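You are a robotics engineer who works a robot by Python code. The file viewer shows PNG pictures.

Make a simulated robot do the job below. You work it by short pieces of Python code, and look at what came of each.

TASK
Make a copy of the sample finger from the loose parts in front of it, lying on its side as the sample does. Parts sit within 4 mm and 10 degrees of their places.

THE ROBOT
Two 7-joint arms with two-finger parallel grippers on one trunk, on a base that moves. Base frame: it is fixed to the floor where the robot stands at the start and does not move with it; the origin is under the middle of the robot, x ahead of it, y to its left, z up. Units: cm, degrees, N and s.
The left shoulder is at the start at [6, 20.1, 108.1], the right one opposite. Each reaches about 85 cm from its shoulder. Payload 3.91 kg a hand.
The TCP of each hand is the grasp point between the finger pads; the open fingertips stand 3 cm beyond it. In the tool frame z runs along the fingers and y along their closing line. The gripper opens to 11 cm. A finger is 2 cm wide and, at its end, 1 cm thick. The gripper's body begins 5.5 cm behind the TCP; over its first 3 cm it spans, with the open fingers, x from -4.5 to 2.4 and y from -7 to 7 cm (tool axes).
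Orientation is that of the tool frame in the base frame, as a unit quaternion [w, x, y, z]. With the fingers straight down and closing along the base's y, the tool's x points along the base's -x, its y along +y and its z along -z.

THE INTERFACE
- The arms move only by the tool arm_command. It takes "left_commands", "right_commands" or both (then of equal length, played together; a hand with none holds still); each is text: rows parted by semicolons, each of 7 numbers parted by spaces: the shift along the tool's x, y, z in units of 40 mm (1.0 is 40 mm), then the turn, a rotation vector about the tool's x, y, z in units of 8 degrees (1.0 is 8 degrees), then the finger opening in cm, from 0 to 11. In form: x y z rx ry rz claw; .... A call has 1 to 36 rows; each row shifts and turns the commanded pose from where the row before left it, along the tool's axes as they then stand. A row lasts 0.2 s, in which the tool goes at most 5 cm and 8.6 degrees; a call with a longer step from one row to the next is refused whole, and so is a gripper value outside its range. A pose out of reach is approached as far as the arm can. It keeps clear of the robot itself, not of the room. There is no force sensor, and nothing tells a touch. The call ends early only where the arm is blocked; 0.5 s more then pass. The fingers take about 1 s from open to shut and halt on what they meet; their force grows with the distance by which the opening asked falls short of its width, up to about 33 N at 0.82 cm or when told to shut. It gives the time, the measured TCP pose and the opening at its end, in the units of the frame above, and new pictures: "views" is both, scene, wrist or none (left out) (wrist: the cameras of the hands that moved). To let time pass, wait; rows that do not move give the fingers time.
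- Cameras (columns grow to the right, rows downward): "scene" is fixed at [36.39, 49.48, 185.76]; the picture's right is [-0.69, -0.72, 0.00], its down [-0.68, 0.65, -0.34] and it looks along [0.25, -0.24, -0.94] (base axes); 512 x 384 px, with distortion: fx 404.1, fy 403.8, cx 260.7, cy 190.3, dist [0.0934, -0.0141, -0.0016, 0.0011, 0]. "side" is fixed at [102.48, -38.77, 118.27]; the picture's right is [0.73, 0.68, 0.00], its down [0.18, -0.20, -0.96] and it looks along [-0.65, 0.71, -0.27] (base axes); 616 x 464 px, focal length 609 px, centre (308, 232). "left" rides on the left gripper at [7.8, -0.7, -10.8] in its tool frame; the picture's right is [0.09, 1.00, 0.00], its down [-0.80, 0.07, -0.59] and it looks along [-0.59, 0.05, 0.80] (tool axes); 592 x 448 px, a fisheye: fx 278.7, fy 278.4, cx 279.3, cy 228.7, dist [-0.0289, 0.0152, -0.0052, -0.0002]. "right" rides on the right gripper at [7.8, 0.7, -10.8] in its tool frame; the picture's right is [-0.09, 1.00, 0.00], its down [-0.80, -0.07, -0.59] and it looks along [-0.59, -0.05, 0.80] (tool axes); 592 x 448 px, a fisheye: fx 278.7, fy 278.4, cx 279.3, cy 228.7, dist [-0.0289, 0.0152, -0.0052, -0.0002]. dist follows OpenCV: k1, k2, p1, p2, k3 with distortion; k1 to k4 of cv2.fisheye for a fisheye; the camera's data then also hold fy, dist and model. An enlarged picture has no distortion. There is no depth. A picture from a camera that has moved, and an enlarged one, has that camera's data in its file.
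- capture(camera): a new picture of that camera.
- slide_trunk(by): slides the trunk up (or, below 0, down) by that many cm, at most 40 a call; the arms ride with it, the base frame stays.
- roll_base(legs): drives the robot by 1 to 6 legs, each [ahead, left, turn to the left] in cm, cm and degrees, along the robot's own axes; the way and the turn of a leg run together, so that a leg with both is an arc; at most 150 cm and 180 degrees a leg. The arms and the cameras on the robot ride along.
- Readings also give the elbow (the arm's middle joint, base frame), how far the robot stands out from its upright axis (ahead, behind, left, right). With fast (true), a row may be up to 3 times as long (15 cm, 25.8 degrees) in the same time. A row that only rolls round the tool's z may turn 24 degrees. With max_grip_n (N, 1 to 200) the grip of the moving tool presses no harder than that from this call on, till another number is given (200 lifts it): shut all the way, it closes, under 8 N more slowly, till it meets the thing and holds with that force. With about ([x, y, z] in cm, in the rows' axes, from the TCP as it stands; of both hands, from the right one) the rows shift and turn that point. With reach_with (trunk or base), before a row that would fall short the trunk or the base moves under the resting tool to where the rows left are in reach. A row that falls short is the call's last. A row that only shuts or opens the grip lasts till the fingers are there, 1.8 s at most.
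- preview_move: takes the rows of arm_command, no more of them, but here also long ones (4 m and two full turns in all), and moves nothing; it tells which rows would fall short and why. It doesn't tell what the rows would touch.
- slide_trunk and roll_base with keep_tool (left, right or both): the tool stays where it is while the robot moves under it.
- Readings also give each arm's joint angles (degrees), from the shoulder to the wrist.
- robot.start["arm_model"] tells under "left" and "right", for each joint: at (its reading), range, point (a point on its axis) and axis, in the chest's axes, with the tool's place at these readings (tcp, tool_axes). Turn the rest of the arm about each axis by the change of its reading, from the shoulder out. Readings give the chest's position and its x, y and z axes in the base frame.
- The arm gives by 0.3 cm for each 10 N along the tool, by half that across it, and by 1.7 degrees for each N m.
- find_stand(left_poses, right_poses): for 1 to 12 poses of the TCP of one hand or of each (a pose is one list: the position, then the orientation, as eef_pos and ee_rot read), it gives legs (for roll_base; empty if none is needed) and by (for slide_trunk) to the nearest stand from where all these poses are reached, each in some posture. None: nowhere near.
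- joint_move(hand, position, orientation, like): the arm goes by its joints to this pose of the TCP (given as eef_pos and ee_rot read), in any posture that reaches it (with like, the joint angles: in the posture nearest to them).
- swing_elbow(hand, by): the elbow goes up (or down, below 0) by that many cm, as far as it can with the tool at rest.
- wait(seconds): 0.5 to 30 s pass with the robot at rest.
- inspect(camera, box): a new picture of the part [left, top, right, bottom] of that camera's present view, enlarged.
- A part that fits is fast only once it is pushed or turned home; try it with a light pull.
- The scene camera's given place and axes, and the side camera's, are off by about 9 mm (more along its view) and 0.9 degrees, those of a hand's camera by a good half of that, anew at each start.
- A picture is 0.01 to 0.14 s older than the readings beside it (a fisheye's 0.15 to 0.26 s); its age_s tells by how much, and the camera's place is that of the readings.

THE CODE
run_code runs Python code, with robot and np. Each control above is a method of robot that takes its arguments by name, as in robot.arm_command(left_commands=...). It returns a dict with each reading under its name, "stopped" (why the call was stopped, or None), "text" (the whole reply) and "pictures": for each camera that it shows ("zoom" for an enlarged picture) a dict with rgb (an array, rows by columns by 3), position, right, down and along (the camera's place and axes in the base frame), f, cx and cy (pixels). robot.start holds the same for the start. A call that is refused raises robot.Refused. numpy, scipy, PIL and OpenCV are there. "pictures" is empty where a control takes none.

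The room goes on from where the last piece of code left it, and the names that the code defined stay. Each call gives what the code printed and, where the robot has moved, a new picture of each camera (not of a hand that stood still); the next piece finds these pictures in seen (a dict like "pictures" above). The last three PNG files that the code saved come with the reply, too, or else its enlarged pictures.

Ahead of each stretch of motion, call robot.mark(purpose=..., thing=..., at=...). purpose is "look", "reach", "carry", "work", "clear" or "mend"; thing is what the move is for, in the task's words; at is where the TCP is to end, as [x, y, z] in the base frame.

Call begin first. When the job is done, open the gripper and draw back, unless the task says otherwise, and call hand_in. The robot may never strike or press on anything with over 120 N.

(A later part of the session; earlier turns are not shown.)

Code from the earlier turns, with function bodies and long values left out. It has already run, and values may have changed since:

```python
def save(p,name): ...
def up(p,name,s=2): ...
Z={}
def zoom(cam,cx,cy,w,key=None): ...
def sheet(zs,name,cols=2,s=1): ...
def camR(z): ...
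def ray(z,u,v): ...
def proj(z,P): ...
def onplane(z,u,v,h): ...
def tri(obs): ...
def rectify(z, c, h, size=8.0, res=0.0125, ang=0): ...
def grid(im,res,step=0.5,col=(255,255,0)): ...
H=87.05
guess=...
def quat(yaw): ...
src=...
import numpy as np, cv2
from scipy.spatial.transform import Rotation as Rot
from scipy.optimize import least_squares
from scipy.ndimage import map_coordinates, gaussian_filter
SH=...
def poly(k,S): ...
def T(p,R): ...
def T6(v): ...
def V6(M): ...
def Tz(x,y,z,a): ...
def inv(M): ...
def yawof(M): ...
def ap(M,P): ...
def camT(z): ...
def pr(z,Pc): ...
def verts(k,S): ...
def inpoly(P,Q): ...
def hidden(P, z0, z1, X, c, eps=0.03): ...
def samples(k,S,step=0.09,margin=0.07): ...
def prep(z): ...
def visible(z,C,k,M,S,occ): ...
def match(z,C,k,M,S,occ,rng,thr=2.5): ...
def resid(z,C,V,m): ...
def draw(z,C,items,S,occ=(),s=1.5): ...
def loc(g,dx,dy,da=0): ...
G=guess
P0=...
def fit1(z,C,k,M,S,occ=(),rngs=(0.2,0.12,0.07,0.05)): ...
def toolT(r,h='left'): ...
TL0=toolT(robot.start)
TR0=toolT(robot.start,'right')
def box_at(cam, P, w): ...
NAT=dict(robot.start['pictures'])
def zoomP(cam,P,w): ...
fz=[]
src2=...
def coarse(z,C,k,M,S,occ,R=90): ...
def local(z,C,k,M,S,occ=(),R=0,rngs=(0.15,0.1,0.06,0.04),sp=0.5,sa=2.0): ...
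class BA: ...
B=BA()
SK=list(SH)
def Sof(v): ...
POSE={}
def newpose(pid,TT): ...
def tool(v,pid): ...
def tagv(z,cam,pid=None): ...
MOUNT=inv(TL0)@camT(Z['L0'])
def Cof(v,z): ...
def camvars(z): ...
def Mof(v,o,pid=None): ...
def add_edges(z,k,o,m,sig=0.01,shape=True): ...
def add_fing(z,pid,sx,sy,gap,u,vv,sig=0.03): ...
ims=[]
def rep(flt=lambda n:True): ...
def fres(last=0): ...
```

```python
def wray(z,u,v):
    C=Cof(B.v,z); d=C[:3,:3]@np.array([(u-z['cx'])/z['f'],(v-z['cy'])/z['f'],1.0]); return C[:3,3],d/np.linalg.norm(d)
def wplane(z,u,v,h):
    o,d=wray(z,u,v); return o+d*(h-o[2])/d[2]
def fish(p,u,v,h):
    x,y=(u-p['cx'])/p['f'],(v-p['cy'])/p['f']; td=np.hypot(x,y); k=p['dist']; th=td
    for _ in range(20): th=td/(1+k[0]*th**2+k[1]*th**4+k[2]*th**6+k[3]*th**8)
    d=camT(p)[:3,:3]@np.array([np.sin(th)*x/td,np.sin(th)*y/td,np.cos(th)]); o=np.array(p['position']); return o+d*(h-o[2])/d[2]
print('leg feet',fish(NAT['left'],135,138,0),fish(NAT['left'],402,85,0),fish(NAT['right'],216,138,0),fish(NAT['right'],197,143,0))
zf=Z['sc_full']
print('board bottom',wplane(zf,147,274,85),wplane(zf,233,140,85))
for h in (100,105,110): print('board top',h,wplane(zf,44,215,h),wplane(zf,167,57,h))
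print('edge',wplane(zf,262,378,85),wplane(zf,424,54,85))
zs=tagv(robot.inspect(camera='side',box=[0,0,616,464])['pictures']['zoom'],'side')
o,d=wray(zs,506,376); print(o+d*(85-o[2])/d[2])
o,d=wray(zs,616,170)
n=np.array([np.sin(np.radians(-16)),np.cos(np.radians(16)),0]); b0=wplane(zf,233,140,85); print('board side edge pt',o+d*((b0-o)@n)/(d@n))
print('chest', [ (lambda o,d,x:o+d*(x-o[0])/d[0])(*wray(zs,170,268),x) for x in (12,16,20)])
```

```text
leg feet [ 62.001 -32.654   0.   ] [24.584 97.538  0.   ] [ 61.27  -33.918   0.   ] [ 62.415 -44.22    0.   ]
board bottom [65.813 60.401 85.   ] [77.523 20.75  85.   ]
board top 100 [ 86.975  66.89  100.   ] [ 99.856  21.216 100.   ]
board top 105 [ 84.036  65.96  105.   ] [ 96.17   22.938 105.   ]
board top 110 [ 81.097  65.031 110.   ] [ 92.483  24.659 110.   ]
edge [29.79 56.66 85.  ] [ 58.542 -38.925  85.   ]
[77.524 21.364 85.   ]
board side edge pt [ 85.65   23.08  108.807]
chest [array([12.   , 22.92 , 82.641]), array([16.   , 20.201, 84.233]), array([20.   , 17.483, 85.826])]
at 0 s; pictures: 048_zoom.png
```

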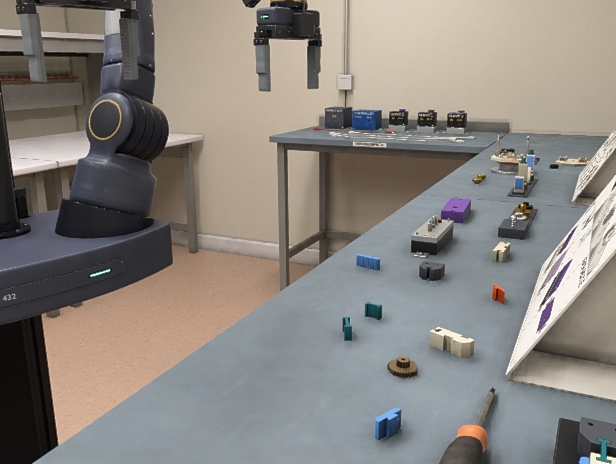

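```python
src3=r'''
DOWN=Rot.from_quat([0,1,0,0]).as_matrix()
def handT(x,y,z,yaw): return T(np.array([x,y,z],float),Rot.from_euler('z',yaw,degrees=True).as_matrix()@DOWN)
def hyaw(M): return np.degrees(np.arctan2(-M[1,0],-M[0,0]))
def rows_of(Ts,gs):
    out=[]
    for a,b,g in zip(Ts[:-1],Ts[1:],gs):
        v=V6(inv(a)@b); out.append(' '.join('%.5f'%x for x in np.r_[v[:3]/4,v[3:]/8,g]))
    return out
def plan(T0,T1,via=(),g0=None,g1=None,vmax=3.5,amax=8.0,turn=(0,1),dyaw=None,rad=3.0,acc=0.9,gspan=(0,0.8)):
    P=[T0[:3,3]]+[np.array(p,float) for p in via]+[T1[:3,3]]
    pts=[P[0]]
    for a,b,c in zip(P[:-2],P[1:-1],P[2:]):
        la,lc=np.linalg.norm(a-b),np.linalg.norm(c-b)
        s=b+(a-b)/la*min(rad,la*0.5); e=b+(c-b)/lc*min(rad,lc*0.5)
        for t in np.linspace(0,1,15): pts.append((1-t)**2*s+2*t*(1-t)*b+t*t*e)
    pts.append(P[-1]); pts=np.array(pts)
    L=np.r_[0,np.cumsum(np.linalg.norm(np.diff(pts,axis=0),axis=1)+1e-9)]
    u=np.linspace(0,1,801); X=np.stack([np.interp(u*L[-1],L,pts[:,i]) for i in range(3)],1)
    if dyaw is None: dyaw=(hyaw(T1)-hyaw(T0)+180)%360-180
    w=np.clip((u-turn[0])/(turn[1]-turn[0]),0,1); w=0.5*w+0.5*(3*w*w-2*w**3)
    Rz=lambda a: Rot.from_euler('z',a,degrees=True).as_matrix()
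    rest=Rot.from_matrix((Rz(dyaw)@T0[:3,:3]).T@T1[:3,:3]).as_rotvec()
    ang=abs(dyaw)+np.degrees(np.linalg.norm(rest))
    ds=L[-1]/800; s=u*L[-1]
    v=np.minimum(vmax,np.sqrt(2*acc*np.minimum(s,L[-1]-s)+ (0.25*acc)**2))
    dt=np.maximum(ds/(0.5*(v[1:]+v[:-1])),np.diff(w)*ang/amax); t=np.r_[0,np.cumsum(dt)]
    n=max(1,int(np.ceil(t[-1]))); uu=np.interp(np.arange(n+1)/n*t[-1],t,u)
    Ts=[]
    for a in uu:
        ww=np.interp(a,u,w)
        Ts.append(T(np.array([np.interp(a,u,X[:,i]) for i in range(3)]),Rz(dyaw*ww)@T0[:3,:3]@Rot.from_rotvec(rest*ww).as_matrix()))
    gs=[g0+(g1-g0)*np.clip(((i+1)/n-gspan[0])/(gspan[1]-gspan[0]),0,1) for i in range(n)]
    return Ts,gs
'''
open('lib3.py','w').write(src3); exec(src3)
LOG=[]; ST={}
def after(r,Tcmd=None):
    ST['r']=r; ST['T']=toolT(r); ST['gap']=r['left_finger_gap']; ST['n']=ST.get('n',0)+1; ST['pid']='p%d'%ST['n']; ST['fresh']=True
    if Tcmd is not None:
        ST['cmd']=Tcmd; print('reading-cmd',V6(inv(Tcmd)@ST['T']))
    print('t',r['time'],'stopped',r['stopped'],r['left_eef_pos'],'yaw %.2f'%hyaw(ST['T']),'gap',ST['gap'],'j',r['left_joint angles'],'elbow',r['left_elbow'],'chest',r['chest position'])
    LOG.append((r['time'],ST['T'],Tcmd))
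def run(Ts,gs,**kw):
    rows=rows_of(Ts,gs); assert len(rows)<=36,len(rows)
    r=robot.arm_command(left_commands='; '.join(rows),**kw); ST['g']=gs[-1]; after(r,Ts[-1]); return r
def prev(Ts,gs): print(len(gs),robot.preview_move(left_commands='; '.join(rows_of(Ts,gs)))['text'][:600])
def part(o): return Mof(B.v,o)
z0=B.v['z0'][0]; S=Sof(B.v)
Gp=ap(part('hL0'),[S['LL']/2-S['ht']/2,0,0]); print(Gp)
robot.mark(purpose='reach',thing='long hinge',at=[float(Gp[0]),float(Gp[1]),float(z0+3.3)])
r=robot.roll_base(legs=[[12,0,-15]]); after(r); ST['cmd']=ST['T']; ST['g']=11.0
print(r['text'])
Tg=handT(Gp[0],Gp[1],z0+3+2+2.0,yawof(part('hL0')))
Ts,gs=plan(ST['cmd'],Tg,via=[[Gp[0],Gp[1],z0+13]],g0=11,g1=3.5,rad=8,turn=(0,0.85))
prev(Ts,gs)
```

```text
[58.548 17.006 84.922]
t 1.6 stopped None [48.26, 30.04, 117.44] yaw -14.70 gap 11.0 j [17.2, -14.8, -2.9, 101.0, -19.5, 86.9, -20.2] elbow [16.94, 26.96, 139.72] chest [12.01, -1.55, 108.14]
time: 1.6
left_eef_pos: [48.26, 30.04, 117.44]
left_ee_rot: [-0.001, 0.128, 0.992, 0.0]
left_finger_gap: 11.0
left_joint angles: [17.2, -14.8, -2.9, 101.0, -19.5, 86.9, -20.2]
left_elbow: [16.94, 26.96, 139.72]
right_eef_pos: [41.86, -9.26, 119.81]
right_ee_rot: [-0.001, 0.129, 0.992, -0.001]
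right_finger_gap: 11.0
right_joint angles: [-57.4, 15.9, -8.6, 91.2, -10.7, 88.5, 50.5]
right_elbow: [16.56, -27.51, 141.5]
trunk travel left (down, up): [-52.5, 6.5]
robot x, y, heading: [11.79, -1.33, -14.7]
stands out: [36.2, 28.7, 46.8, 30.9]
chest position: [12.01, -1.55, 108.14]
chest axes: [[0.9669, -0.2553, -0.0012], [0.2553, 0.9669, -0.0008], [0.0014, 0.0004, 1.0]]
13 every row is in reach
at 2 s; pictures: scene, right, left, side
```

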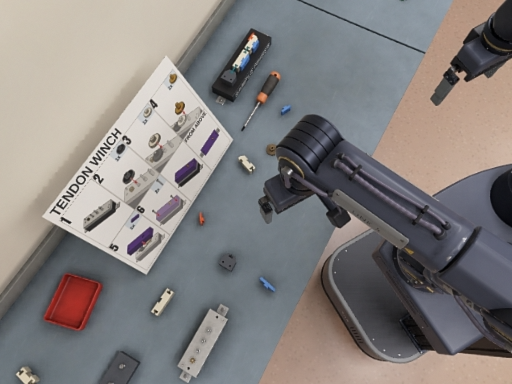

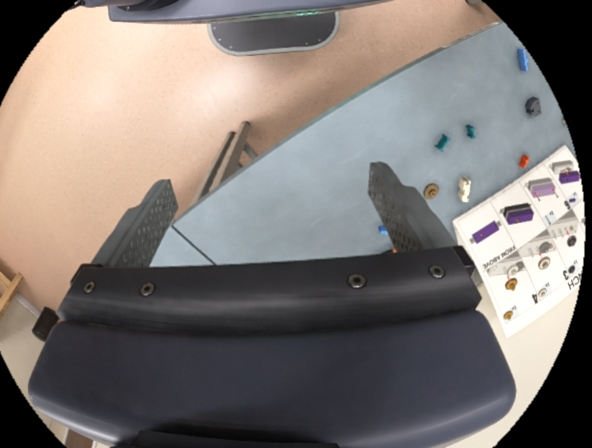

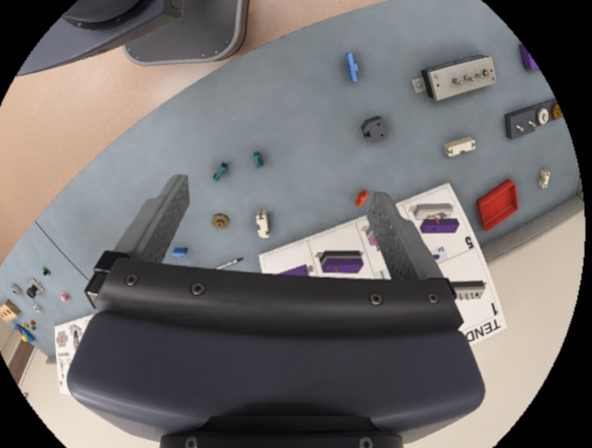

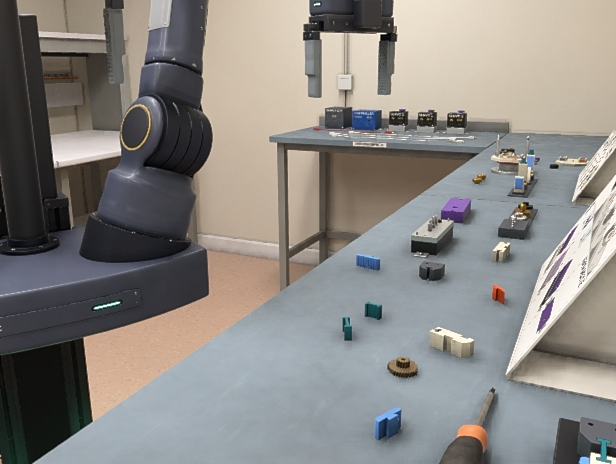

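```python
CUR={k:k+'0' for k in P0}   # part -> current variable
B.prior['p0']=(np.zeros(6),np.array([.15,.15,.08,.12,.12,.25])); B.prior['pR0']=(np.zeros(6),np.array([.15,.15,.08,.12,.12,.25]))
def rect(x0,x1,y0,y1): return np.array([(x0,y0),(x1,y0),(x1,y1),(x0,y1)],float)
def hand_occ(TT,gap,cam):
    g=gap/2
    oc=[(rect(-1.04,1.04,g+0.02,g+1.15),0,3.04,TT),(rect(-1.04,1.04,-g-1.15,-g-0.02),0,3.04,TT),
        (rect(-1.08,1.08,g+0.02,g+1.7),-5.5,0.1,TT),(rect(-1.08,1.08,-g-1.7,-g-0.02),-5.5,0.1,TT),(rect(-4.5,2.5,-7.2,7.2),-12,-5.4,TT)]
    if cam=='scene': oc.append((rect(-5,10,-7.5,7.5),-26,-8,TT))
    return oc
def ensure_pose():
    pid=ST['pid']
    if pid not in POSE:
        p=robot.capture(camera='left')['pictures']['left']; NAT['left']=p
        Tc=camT(p)@inv(MOUNT); ST['Tc']=Tc
        print('cam-derived vs reading',V6(inv(ST['T'])@Tc))
        newpose(pid,Tc)
    return pid
def observe(cam,ks,centre=None,w=None,R=30,add=True,sig=0.01,shape=False,minfrac=0.5,z=None):
    pid=ensure_pose(); S=Sof(B.v); TT=tool(B.v,pid)
    Ms={k:Mof(B.v,CUR[k],pid) for k in CUR}
    if z is None:
        if centre is None: centre=np.mean([ap(Ms[k],verts(k,S).mean(0)) for k in ks],0)
        zz=tagv(dict(NAT[cam]),cam,pid); Cn=Cof(B.v,zz)
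        cen=ap(zz['C0']@inv(Cn),centre)
        if w is None:
            ext=max(np.linalg.norm(ap(Ms[k],verts(k,S))-centre,axis=1).max() for k in ks)
            w=max({'left':90,'side':90,'scene':70}[cam],min(300,2.3*ext*NAT[cam]['f']/np.linalg.norm(centre-Cn[:3,3])))
        z=tagv(zoomP(cam,cen,w),cam,pid)
    C=Cof(B.v,z); items=[]; base=hand_occ(TT,ST['gap'],cam)
    for k in ks:
        occ=base+[(poly(k2,S),-0.01,S['h']+0.01,Ms[k2]) for k2 in Ms if k2!=k and np.linalg.norm(Ms[k2][:3,3]-Ms[k][:3,3])<12]
        if len(visible(z,C,k,Ms[k],S,occ)[0])<25: print(cam,k,'hidden'); continue
        m,M=local(z,C,k,Ms[k],S,occ,R=R)
        if m is None: print(cam,k,'fail'); continue
        dc=ap(inv(C),ap(M,[0,0,1]))-ap(inv(C),ap(Ms[k],[0,0,1]))
        print(cam,k,'n',len(m['i']),'frac %.2f med %.4f'%(m['frac'],m['med']),'shift(cam)',dc,'' if m['frac']>=minfrac else 'REJECTED')
        if add and m['frac']>=minfrac: add_edges(z,k,CUR[k],m,sig,shape)
        items.append((k,M))
    z['items']=items; z['occ']=base
    return z
def show(zs,name='a.png',cols=3,s=1,fitted=True):
    S=Sof(B.v); ims=[]
    for z in zs:
        it=[(k,Mof(B.v,CUR[k],z['pid'])) for k,_ in z['items']] if fitted else z['items']
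        ims.append(draw(z,Cof(B.v,z),it,S,z['occ'],s))
    sheet(ims,name,cols)
zs=[observe('left',[k],w=60,R=40) for k in ['base','prox','dist','hL','hS','padL','nail','padS']]
z=tagv(zoomP('side',ap(ST['T'],[0,0,1.5]),130),'side',ST['pid']); Z['sdL1']=z
B.solve(); rep(); show(zs,'a.png',4,0.7)
im=np.asarray(z['rgb']).astype(np.uint8).copy()
uv=pr(z,ap(inv(Cof(B.v,z))@tool(B.v,ST['pid']),np.array([[sx*0.976,sy*5.58,3] for sx in(1,-1) for sy in (1,-1)]))); print(uv)
for p in uv: cv2.circle(im,(int(p[0]),int(p[1])),1,(255,0,0),-1)
sheet([im],'b.png',1,2)
```

```text
cam-derived vs reading [-0.124  0.083 -0.012  0.109  0.007 -0.006]
left base n 255 frac 0.86 med 0.0052 shift(cam) [0.038 0.287 0.283] 
left prox n 353 frac 0.89 med 0.0044 shift(cam) [0.12  0.262 0.31 ] 
left dist n 328 frac 0.91 med 0.0041 shift(cam) [0.021 0.302 0.282] 
left hL n 169 frac 0.87 med 0.0059 shift(cam) [0.041 0.361 0.104] 
left hS n 146 frac 0.86 med 0.0058 shift(cam) [0.02  0.369 0.098] 
left padL n 217 frac 0.89 med 0.0063 shift(cam) [0.004 0.34  0.165] 
left nail n 169 frac 0.93 med 0.0060 shift(cam) [0.006 0.295 0.179] 
left padS n 129 frac 0.83 med 0.0083 shift(cam) [ 0.197  0.233 -0.087] 
scene [-1.203  0.519 -0.97  -0.279  0.262  0.432] +- [0.135 0.099 0.264 0.046 0.076 0.132]
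side [ 0.602 -0.215 -0.73   0.11   0.286  0.506] +- [0.226 0.102 0.309 0.009 0.134 0.038]
left [ 0.047 -0.09  -0.518 -0.283  0.082 -0.39 ] +- [0.035 0.041 0.075 0.08  0.104 0.105]
z0 [84.799] +- [0.127]
scale [1.007] +- [0.004]
fing [0.979 0.103 3.008] +- [0.015 0.025 0.049]
p0 [-0.289 -0.086  0.007  0.062  0.09  -0.07 ] +- [0.085 0.081 0.046 0.073 0.082 0.089]
pR0 [-0.014 -0.004 -0.036  0.007 -0.002  0.053] +- [0.142 0.124 0.057 0.117 0.12  0.242]
base0 [ 54.892  42.685 -74.357] +- [0.078 0.079 0.171]
prox0 [ 58.265  62.06  103.427] +- [0.108 0.135 0.147]
dist0 [70.289 23.036 -4.934] +- [0.114 0.081 0.154]
hL0 [ 58.172  17.847 -45.809] +- [0.087 0.071 0.162]
hS0 [57.197 24.823  7.863] +- [0.08  0.062 0.202]
padL0 [43.69  41.78   4.541] +- [0.066 0.074 0.156]
padS0 [ 74.81    3.604 -97.063] +- [0.144 0.121 0.204]
nail0 [ 66.959  42.117 -34.977] +- [0.105 0.09  0.187]
p1 [ 0.056 -0.016  0.021 -0.023 -0.087 -0.011] +- [0.057 0.054 0.045 0.073 0.078 0.088]
[[392.986 295.048]
 [ 92.999 306.46 ]
 [433.517 297.332]
 [130.64  309.126]]
at 2 s; pictures: a.png, b.png
```

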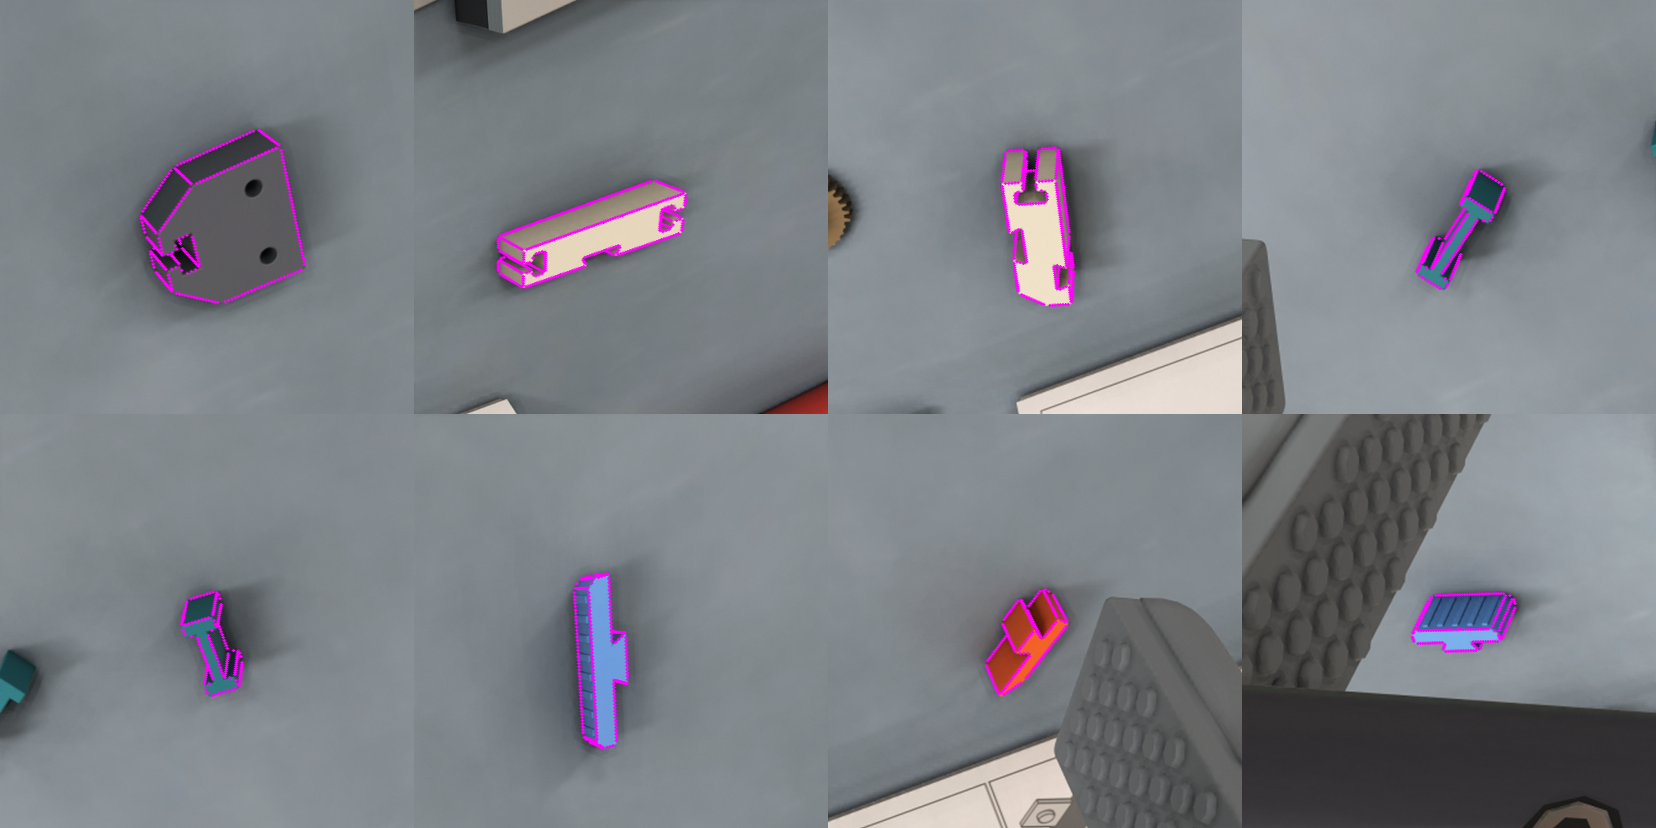

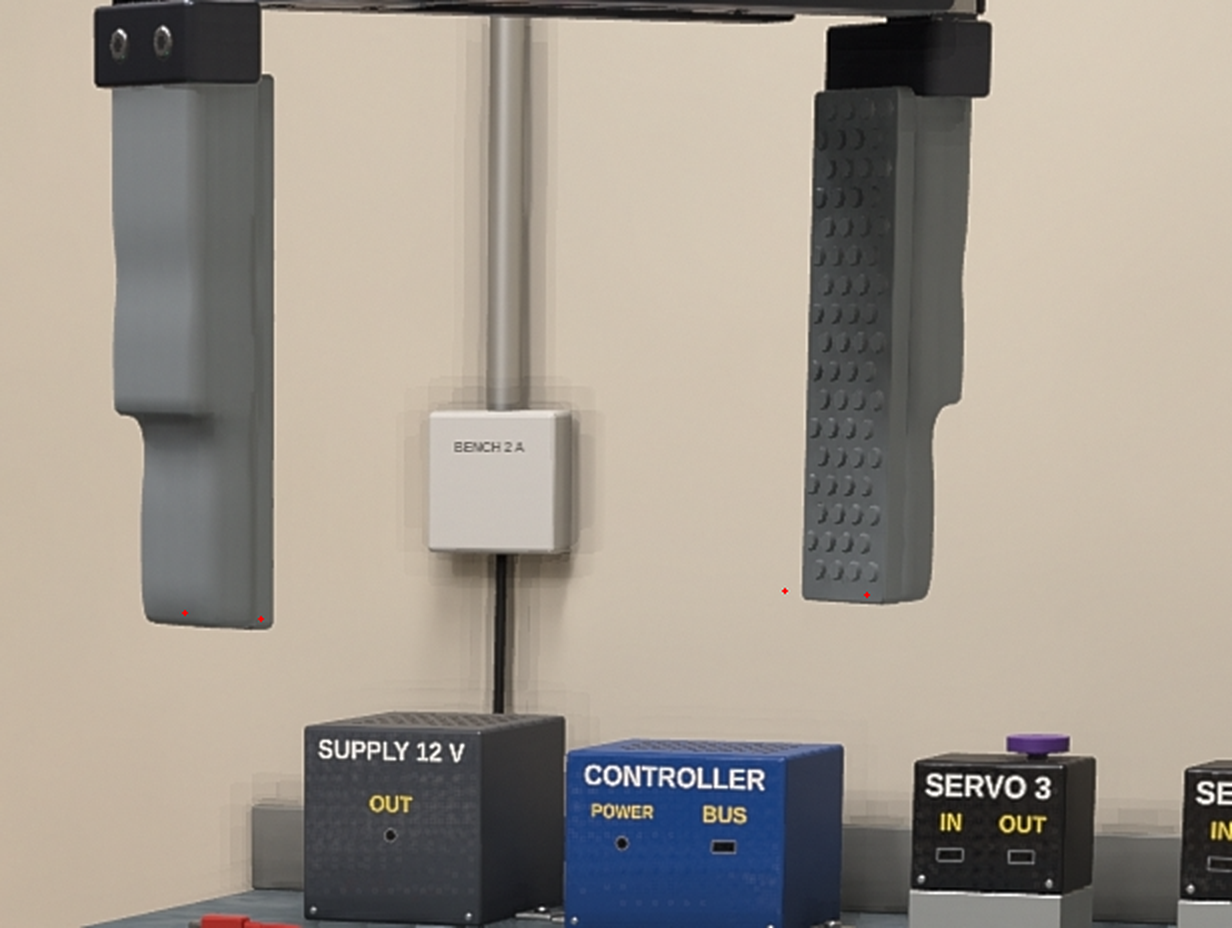

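```python
B.var('mnt',np.zeros(3),0.1)
def tool(v,pid):
    M=POSE[pid]@T6(v[pid])
    if pid!='pR0': M=M@T(v['mnt'],np.eye(3))
    return M
for ns,f,t in B.fac:
    if any(n.startswith('p') and n[1].isdigit() for n in ns): ns.append('mnt')
_add=B.add
def addm(names,f,tag=''):
    names=list(names)
    if any(n.startswith('p') and n[1].isdigit() for n in names): names.append('mnt')
    _add(names,f,tag)
B.add=addm
z=Z['sdL1']
add_fing(z,'p1',-1,-1,11,273/2,629/2,0.04); add_fing(z,'p1',1,1,11,802/2,599/2,0.04); add_fing(z,'p1',-1,1,11,884/2,603/2,0.07)
B.solve(); rep(); fres()
z0=B.v['z0'][0]; S=Sof(B.v)
Gp=ap(part('hL0'),[S['LL']/2-S['ht']/2,0,0]); print(Gp)
Tg=handT(Gp[0],Gp[1],z0+3+2+2.0,yawof(part('hL0')))
Ts,gs=plan(ST['cmd'],Tg,via=[[Gp[0],Gp[1],z0+13]],g0=11,g1=3.5,rad=8,turn=(0,0.85))
r=run(Ts,gs)
```

```text
scene [-1.109  0.49  -0.791 -0.322  0.295  0.417] +- [0.166 0.133 0.294 0.045 0.076 0.131]
side [ 0.475 -0.301 -0.436  0.104  0.292  0.495] +- [0.234 0.12  0.333 0.009 0.134 0.038]
left [ 0.036 -0.07  -0.597 -0.23   0.09  -0.394] +- [0.034 0.041 0.076 0.079 0.102 0.103]
z0 [84.899] +- [0.148]
scale [1.003] +- [0.004]
fing [0.987 0.127 3.009] +- [0.015 0.025 0.049]
p0 [-0.322 -0.098 -0.013  0.048  0.101 -0.075] +- [0.085 0.082 0.048 0.071 0.081 0.088]
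pR0 [ 0.004 -0.009 -0.036  0.006 -0.001  0.011] +- [0.143 0.127 0.067 0.117 0.12  0.241]
base0 [ 54.744  42.587 -74.357] +- [0.125 0.131 0.171]
prox0 [ 58.105  61.91  103.427] +- [0.15  0.189 0.146]
dist0 [70.093 22.996 -4.915] +- [0.157 0.112 0.153]
hL0 [ 58.016  17.818 -45.808] +- [0.13  0.1   0.161]
hS0 [57.044 24.773  7.893] +- [0.126 0.101 0.202]
padL0 [43.574 41.684  4.539] +- [0.113 0.127 0.156]
padS0 [ 74.603   3.624 -97.061] +- [0.18  0.133 0.204]
nail0 [ 66.773  42.019 -34.968] +- [0.151 0.137 0.186]
p1 [ 0.057 -0.012  0.032 -0.012 -0.09  -0.013] +- [0.057 0.054 0.046 0.07  0.077 0.088]
mnt [ 0.016 -0.078  0.068] +- [0.096 0.093 0.074]
('scene', None, 'base0') 0.0056; ('scene', None, 'prox0') 0.0045; ('scene', None, 'dist0') 0.0031; ('scene', None, 'hL0') 0.0043; ('scene', None, 'hS0') 0.0048; ('scene', None, 'padL0') 0.0056; ('scene', None, 'padS0') 0.005; ('scene', None, 'nail0') 0.0032; ('side', None, 'base0') 0.0059; ('side', None, 'prox0') 0.0051; ('side', None, 'dist0') 0.0053; ('side', None, 'hL0') 0.0058; ('side', None, 'hS0') 0.0049; ('side', None, 'padL0') 0.0074; ('side', None, 'padS0') 0.0094; ('side', None, 'nail0') 0.0029; ('left', 'p0', 'base0') 0.0059; ('left', 'p0', 'prox0') 0.01; ('left', 'p0', 'hS0') 0.0057; ('left', 'p0', 'padL0') 0.0068; ('side', 'p0', 'fing') 0.0461; ('side', 'p0', 'fing') 0.0715; ('side', 'p0', 'fing') 0.0524; ('side', 'pR0', 'fing') 0.0199; ('side', 'pR0', 'fing') 0.0061; ('left', 'p0', 'fing') 0.0117; ('left', 'p0', 'fing') 0.0093; ('left', 'p0', 'fing') 0.0052; ('left', 'p0', 'fing') 0.015; ('left', 'p1', 'base0') 0.0052; ('left', 'p1', 'prox0') 0.0084; ('left', 'p1', 'dist0') 0.0045; ('left', 'p1', 'hL0') 0.0055; ('left', 'p1', 'hS0') 0.0055; ('left', 'p1', 'padL0') 0.0064; ('left', 'p1', 'nail0') 0.0065; ('left', 'p1',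 'padS0') 0.0052; ('side', 'p1', 'fing') 0.0934; ('side', 'p1', 'fing') 0.0835; ('side', 'p1', 'fing') 0.0736; [58.952 16.855 84.899]
reading-cmd [-0.145 -0.102  0.059  0.122 -0.3    0.093]
t 5.1 stopped None [58.98, 16.68, 91.84] yaw -45.90 gap 3.49 j [11.9, 25.4, -0.3, 112.5, -29.6, 41.6, -21.0] elbow [40.11, 25.67, 135.77] chest [12.01, -1.56, 108.14]
at 5 s; pictures: scene, left, side
```

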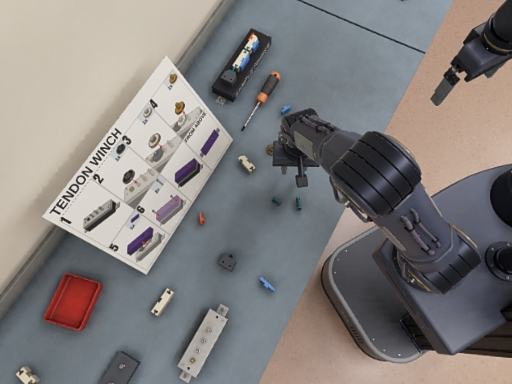

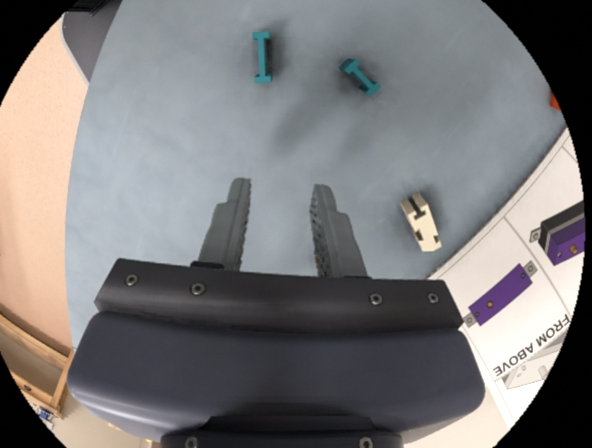

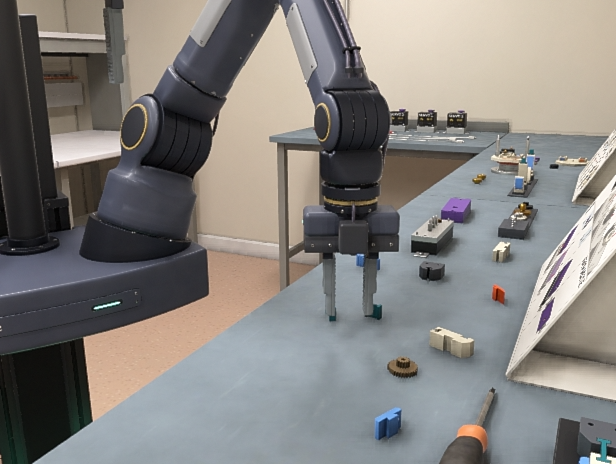

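```python
pid=ensure_pose()
z=tagv(zoom('scene',292,200,60),'scene',pid); zl=tagv(robot.inspect(camera='left',box=[215,10,315,110])['pictures']['zoom'],'left',pid)
zsd=tagv(zoom('side',350,310,90),'side',pid)
sheet([z,zl,zsd],'a.png',2)
print(wplane(z,(299-262)*512/60,(203-177.5)*512/60,z0+2))
print({k:v for k,v in zl.items() if k not in('rgb',)})
```

```text
cam-derived vs reading [ 0.107  0.158 -0.07   0.115  0.063 -0.119]
[52.443 21.169 86.899]
{'position': array([ 52.95,  21.95, 102.79]), 'right': array([ 0.653,  0.757, -0.005]), 'down': array([ 0.609, -0.521,  0.598]), 'along': array([ 0.45 , -0.394, -0.801]), 'f': 997.3, 'cx': 366.0, 'cy': 1047.8, 'age_s': 0.232, 'cam': 'left', 'pid': 'p2', 'C0': array([[  0.653,   0.609,   0.45 ,  52.95 ],
       [  0.757,  -0.521,  -0.394,  21.95 ],
       [ -0.005,   0.598,  -0.801, 102.79 ],
       [  0.   ,   0.   ,   0.   ,   1.   ]])}
at 5 s; pictures: a.png
```

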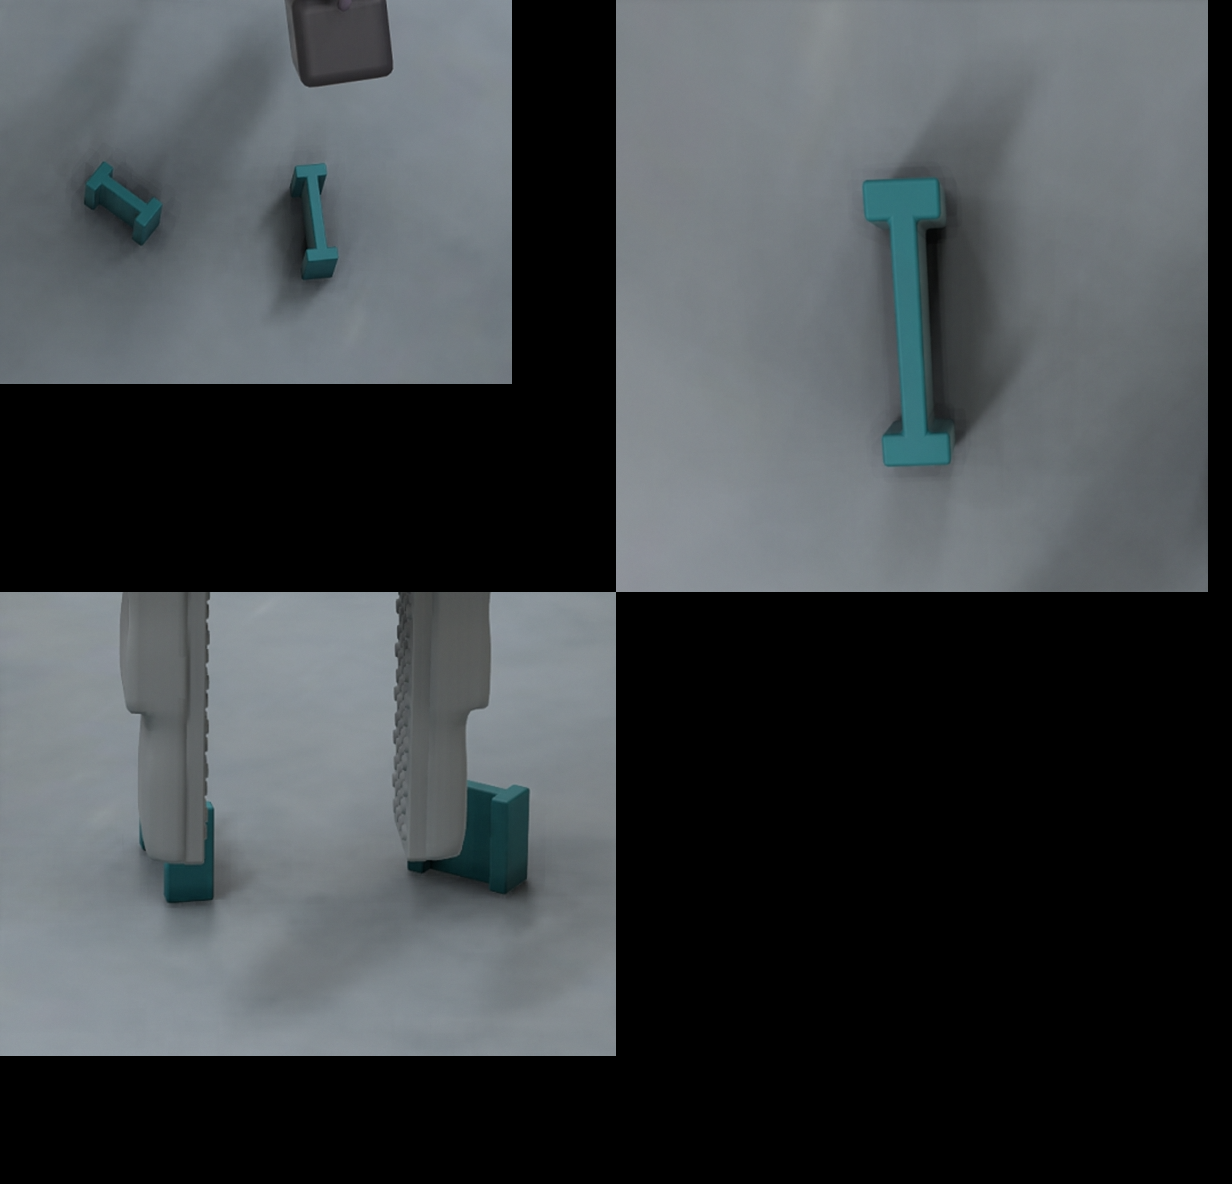

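```python
CNT={}
def newvar(k,M,sig=(1,1,10)):
    CNT[k]=CNT.get(k,0)+1; n='%s_%d'%(k,CNT[k]); B.var(n,[M[0,3],M[1,3],yawof(M)],sig); CUR[k]=n; return n
a=wplane(z,311,171,z0+1.96); b=wplane(z,323,254,z0+1.96); print(a,b)
M=Tz(*((a+b)/2)[:2],z0,np.degrees(np.arctan2(a[1]-b[1],a[0]-b[0]))); print(M[:3,3],yawof(M))
newvar('hL',M)
zs=[observe('scene',['hL'],R=20),observe('left',['hL'],R=50,w=100),observe('left',['hS'],R=50,w=90),observe('left',['dist'],R=50)]
for k in ['base','prox','dist','hS','padL','nail','padS']: observe('scene',[k],R=60,add=False)
zf_=tagv(zoomP('left',ap(ST['T'],[0,0,2]),110),'left',pid); Z['Lf2b']=zf_
Z['sdL2']=zsd
def fing_overlay(z,gap):
    im=np.asarray(z['rgb']).astype(np.uint8).copy(); a=B.v['fing']; im=cv2.resize(im,None,fx=2,fy=2,interpolation=cv2.INTER_CUBIC)
    uv=pr(z,ap(inv(Cof(B.v,z))@tool(B.v,z['pid']),np.array([[sx*a[0],sy*(gap/2+a[1]),a[2]] for sx in(1,-1) for sy in (1,-1)]))); print('(1,1),(1,-1),(-1,1),(-1,-1) x2',(uv*2).round(1).tolist())
    for p in uv: cv2.circle(im,(int(p[0]*2),int(p[1]*2)),2,(255,0,0),-1)
    return im
B.solve(); rep(); show(zs,'a.png',2)
sheet([fing_overlay(zf_,3.5)],'b.png',1); sheet([fing_overlay(zsd,3.5)],'c.png',1)
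```

```text
[53.582 20.185 86.859] [51.496 21.834 86.859]
[52.539 21.009 84.899] -38.32662739050509
scene hL n 161 frac 0.81 med 0.0093 shift(cam) [ 0.013 -0.01   0.131] 
left hL n 180 frac 0.86 med 0.0066 shift(cam) [-0.149 -0.235 -0.29 ] 
left hS n 165 frac 0.95 med 0.0051 shift(cam) [-0.143 -0.217 -0.341] 
left dist n 327 frac 0.96 med 0.0035 shift(cam) [-0.198 -0.229 -0.432] 
scene base n 267 frac 0.81 med 0.0074 shift(cam) [ 0.019 -0.014 -0.246] 
scene prox n 402 frac 0.88 med 0.0043 shift(cam) [ 0.031 -0.029 -0.123] 
scene dist n 322 frac 0.86 med 0.0034 shift(cam) [-0.017 -0.023  0.243] 
scene hS n 142 frac 0.84 med 0.0051 shift(cam) [-0.002  0.002  0.022] 
scene padL n 177 frac 0.79 med 0.0065 shift(cam) [ 0.004 -0.014  0.022] 
scene nail n 164 frac 0.91 med 0.0053 shift(cam) [-0.048  0.033  0.325] 
scene padS hidden
scene [-1.131  0.619 -0.418 -0.347  0.354  0.493] +- [0.151 0.121 0.199 0.044 0.07  0.115]
side [ 0.334 -0.476  0.258  0.104  0.384  0.517] +- [0.188 0.094 0.195 0.009 0.117 0.034]
left [ 0.054 -0.075 -0.514 -0.217  0.038 -0.338] +- [0.031 0.039 0.058 0.069 0.092 0.097]
z0 [85.085] +- [0.106]
scale [0.997] +- [0.002]
fing [0.982 0.098 3.008] +- [0.015 0.019 0.049]
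p0 [-0.342 -0.095 -0.01   0.041  0.093 -0.06 ] +- [0.073 0.075 0.045 0.064 0.074 0.067]
pR0 [-0.091  0.177 -0.031 -0.    -0.004 -0.001] +- [0.138 0.106 0.067 0.117 0.12  0.241]
base0 [ 54.58   42.612 -74.452] +- [0.106 0.107 0.157]
prox0 [ 57.95   61.817 103.331] +- [0.133 0.14  0.13 ]
dist0 [69.8   23.114 -5.008] +- [0.108 0.099 0.132]
hL0 [ 57.792  17.982 -45.9  ] +- [0.093 0.086 0.147]
hS0 [56.839 24.897  7.741] +- [0.094 0.089 0.172]
padL0 [43.473 41.732  4.447] +- [0.1   0.103 0.141]
padS0 [ 74.256   3.849 -97.144] +- [0.116 0.104 0.193]
nail0 [ 66.535  42.028 -35.057] +- [0.116 0.114 0.174]
p1 [ 0.18  -0.026  0.032 -0.014 -0.068 -0.001] +- [0.045 0.045 0.042 0.064 0.069 0.066]
mnt [0.038 0.002 0.06 ] +- [0.085 0.081 0.074]
p2 [-0.111  0.042 -0.004 -0.01  -0.014  0.013] +- [0.048 0.05  0.051 0.079 0.079 0.067]
hL_1 [ 52.36   21.148 -38.878] +- [0.089 0.084 0.175]
(1,1),(1,-1),(-1,1),(-1,-1) x2 [[959.8, 389.9], [291.5, 332.8], [903.9, 685.3], [281.3, 635.5]]
(1,1),(1,-1),(-1,1),(-1,-1) x2 [[803.9, 470.8], [401.2, 477.2], [830.8, 555.5], [417.8, 562.2]]
at 5 s; pictures: a.png, b.png, c.png
```

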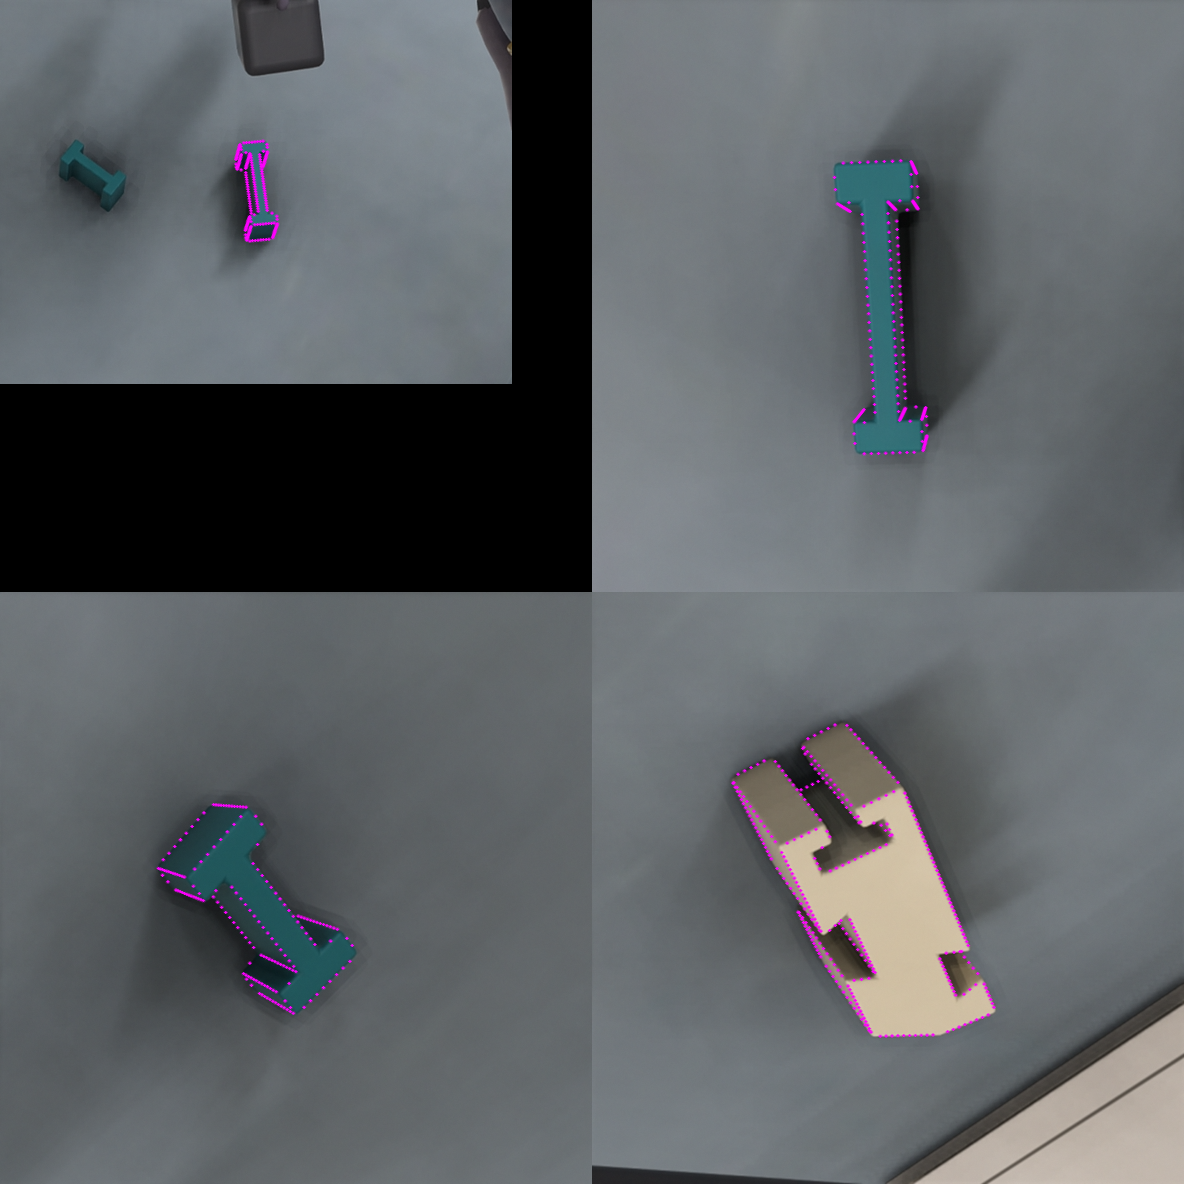

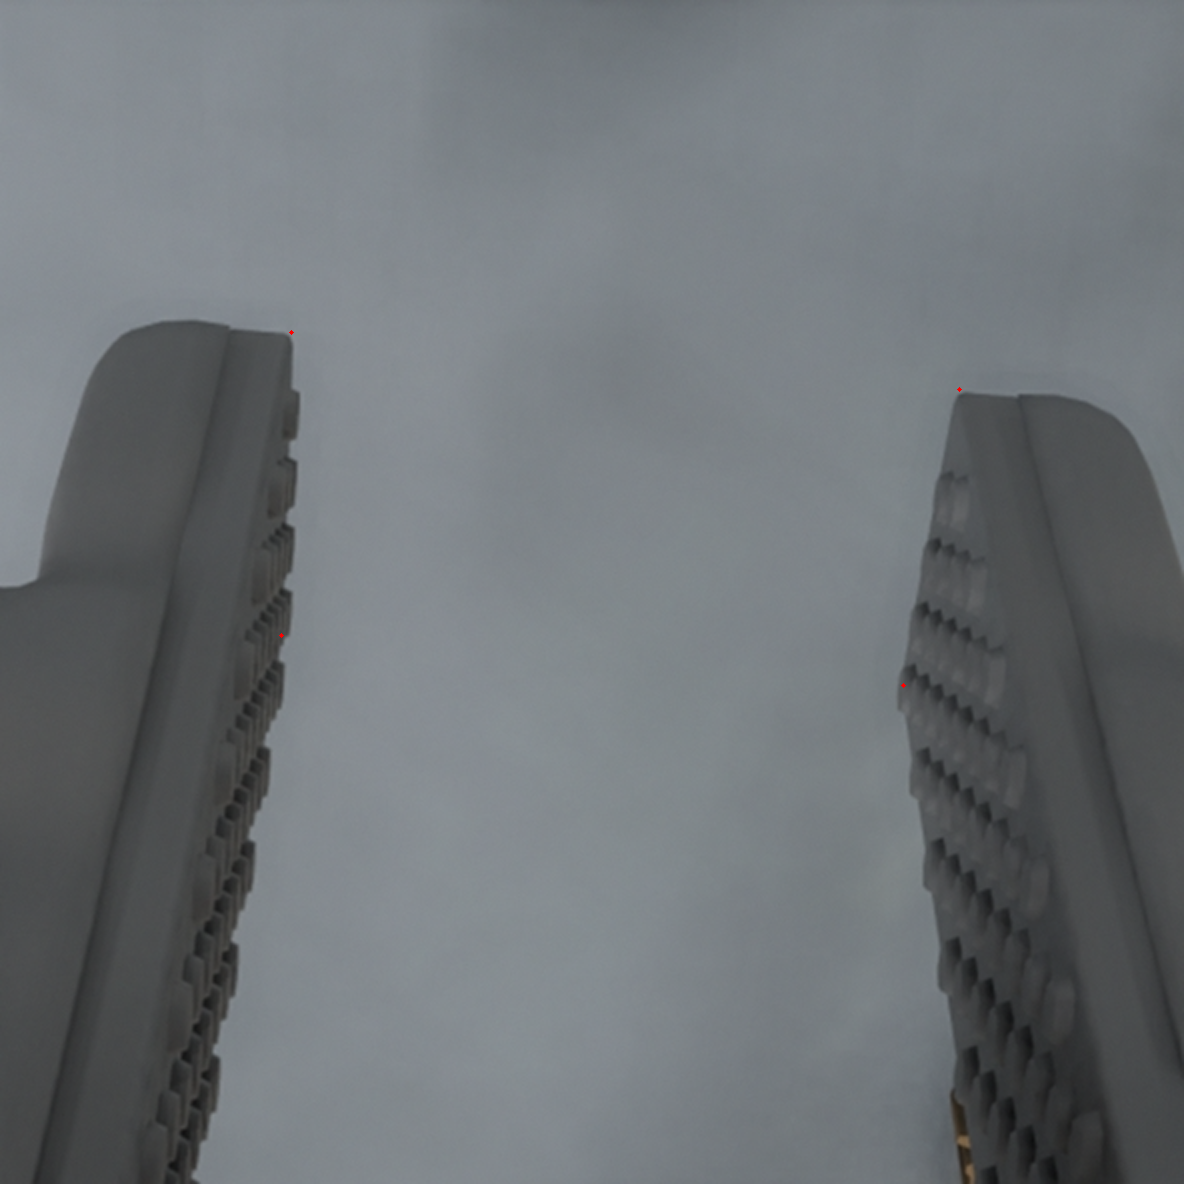

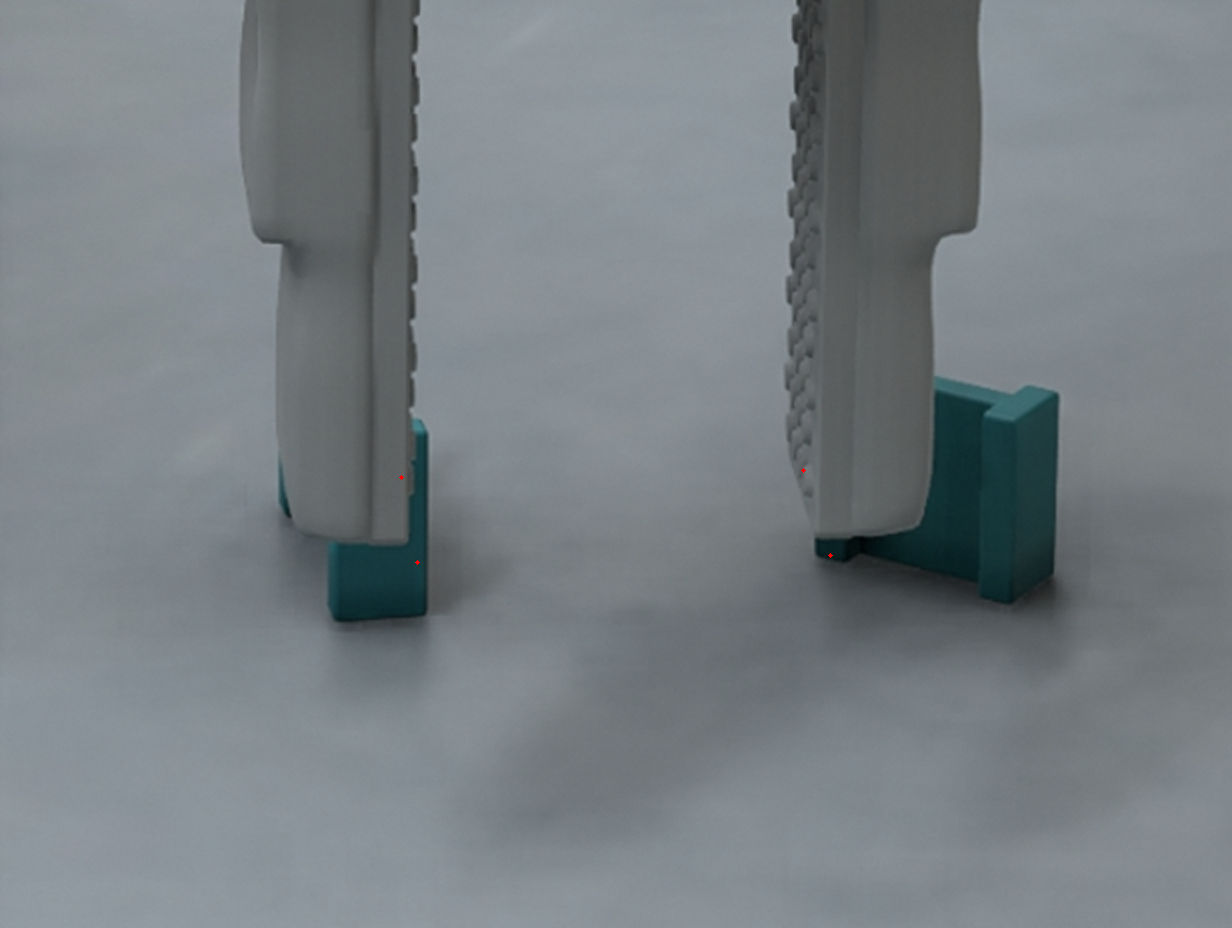

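```python
PSIG=np.array([.12,.12,.12,.15,.15,.15])
def newpose(pid,TT):
    POSE[pid]=TT; B.var(pid,np.zeros(6),PSIG)
for p in ['p1','p2']: B.prior[p]=(np.zeros(6),PSIG.copy())
for p in ['p0','pR0']: B.prior[p]=(np.zeros(6),np.array([.25,.25,.12,.15,.15,.25]))
add_fing(zsd,'p2',-1,-1,3.5,408/2,544/2,0.02); add_fing(zsd,'p2',-1,1,3.5,819/2,538/2,0.02)
add_fing(zf_,'p2',1,-1,3.5,292/2,334/2,0.01); add_fing(zf_,'p2',1,1,3.5,959/2,393/2,0.01)
B.solve(); rep(); fres(12)
def est(): return tool(B.v,ST['pid'])
print('\nest vs cmd',V6(inv(ST['cmd'])@est()),'est vs reading',V6(inv(ST['T'])@est()))
z0=B.v['z0'][0]; S=Sof(B.v)
Gp=ap(part(CUR['hL']),[S['LL']/2-S['ht']/2,0,0]); print(Gp)
def corrected(Tg,rot=True):
    # command that brings the estimated tool to Tg
    E=est(); Rc=(Tg[:3,:3]@E[:3,:3].T@ST['cmd'][:3,:3]) if rot else Tg[:3,:3]
    return T(ST['cmd'][:3,3]+Tg[:3,3]-E[:3,3],Rc)
Tg=corrected(handT(Gp[0],Gp[1],z0+3+2+0.8,yawof(part(CUR['hL']))))
robot.mark(purpose='reach',thing='long hinge',at=[float(Gp[0]),float(Gp[1]),float(z0+3.3)])
Ts,gs=plan(ST['cmd'],Tg,via=[[Tg[0,3],Tg[1,3],ST['cmd'][2,3]]],g0=3.5,g1=2.8,rad=3,turn=(0,0.85))
r=run(Ts,gs)
```

```text
scene [-0.977  0.692 -0.49  -0.281  0.258  0.412] +- [0.164 0.138 0.238 0.043 0.071 0.123]
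side [ 0.496 -0.385  0.014  0.108  0.266  0.497] +- [0.212 0.11  0.239 0.009 0.125 0.036]
left [ 0.048 -0.088 -0.444 -0.242  0.089 -0.425] +- [0.028 0.041 0.06  0.09  0.1   0.092]
z0 [85.] +- [0.124]
scale [0.999] +- [0.003]
fing [0.965 0.085 3.006] +- [0.011 0.009 0.049]
p0 [-0.261 -0.161  0.004  0.037  0.088 -0.062] +- [0.11  0.109 0.068 0.08  0.094 0.092]
pR0 [-0.063  0.1   -0.023  0.007 -0.003  0.012] +- [0.222 0.162 0.089 0.145 0.15  0.241]
base0 [ 54.608  42.585 -74.333] +- [0.125 0.129 0.163]
prox0 [ 57.949  61.825 103.447] +- [0.148 0.163 0.137]
dist0 [69.902 23.08  -4.921] +- [0.13  0.12  0.139]
hL0 [ 57.873  17.923 -45.787] +- [0.118 0.11  0.153]
hS0 [56.904 24.849  7.814] +- [0.117 0.112 0.178]
padL0 [43.485 41.683  4.56 ] +- [0.123 0.127 0.147]
padS0 [ 74.4     3.787 -97.035] +- [0.143 0.128 0.197]
nail0 [ 66.589  42.024 -34.946] +- [0.133 0.134 0.18 ]
p1 [ 0.23  -0.065  0.038 -0.035 -0.118  0.001] +- [0.082 0.081 0.067 0.08  0.091 0.092]
mnt [ 0.023 -0.02   0.025] +- [0.092 0.09  0.083]
p2 [-0.138  0.073 -0.005  0.06  -0.041  0.036] +- [0.086 0.086 0.082 0.096 0.104 0.092]
hL_1 [ 52.422  21.085 -38.791] +- [0.115 0.109 0.182]
('left', 'p1', 'padS0') 0.0055; ('side', 'p1', 'fing') 0.1473; ('side', 'p1', 'fing') 0.1415; ('side', 'p1', 'fing') 0.1445; ('scene', 'p2', 'hL_1') 0.0071; ('left', 'p2', 'hL_1') 0.0055; ('left', 'p2', 'hS0') 0.0051; ('left', 'p2', 'dist0') 0.0068; ('side', 'p2', 'fing') 0.0496; ('side', 'p2', 'fing') 0.0421; ('left', 'p2', 'fing') 0.0018; ('left', 'p2', 'fing') 0.0056; 
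est vs cmd [-0.153  0.109  0.009  0.297 -0.278  0.01 ] est vs reading [-0.008  0.211 -0.05   0.174  0.022 -0.083]
[53.464 20.247 85.   ]
reading-cmd [ 0.138 -0.034 -0.121  0.296 -0.279  0.226]
t 6.7 stopped None [53.15, 20.34, 90.93] yaw -39.01 gap 2.8 j [14.5, 19.0, -4.8, 124.0, -31.9, 34.6, -17.1] elbow [36.5, 26.84, 137.34] chest [12.01, -1.55, 108.14]
at 7 s; pictures: scene, left, side
```

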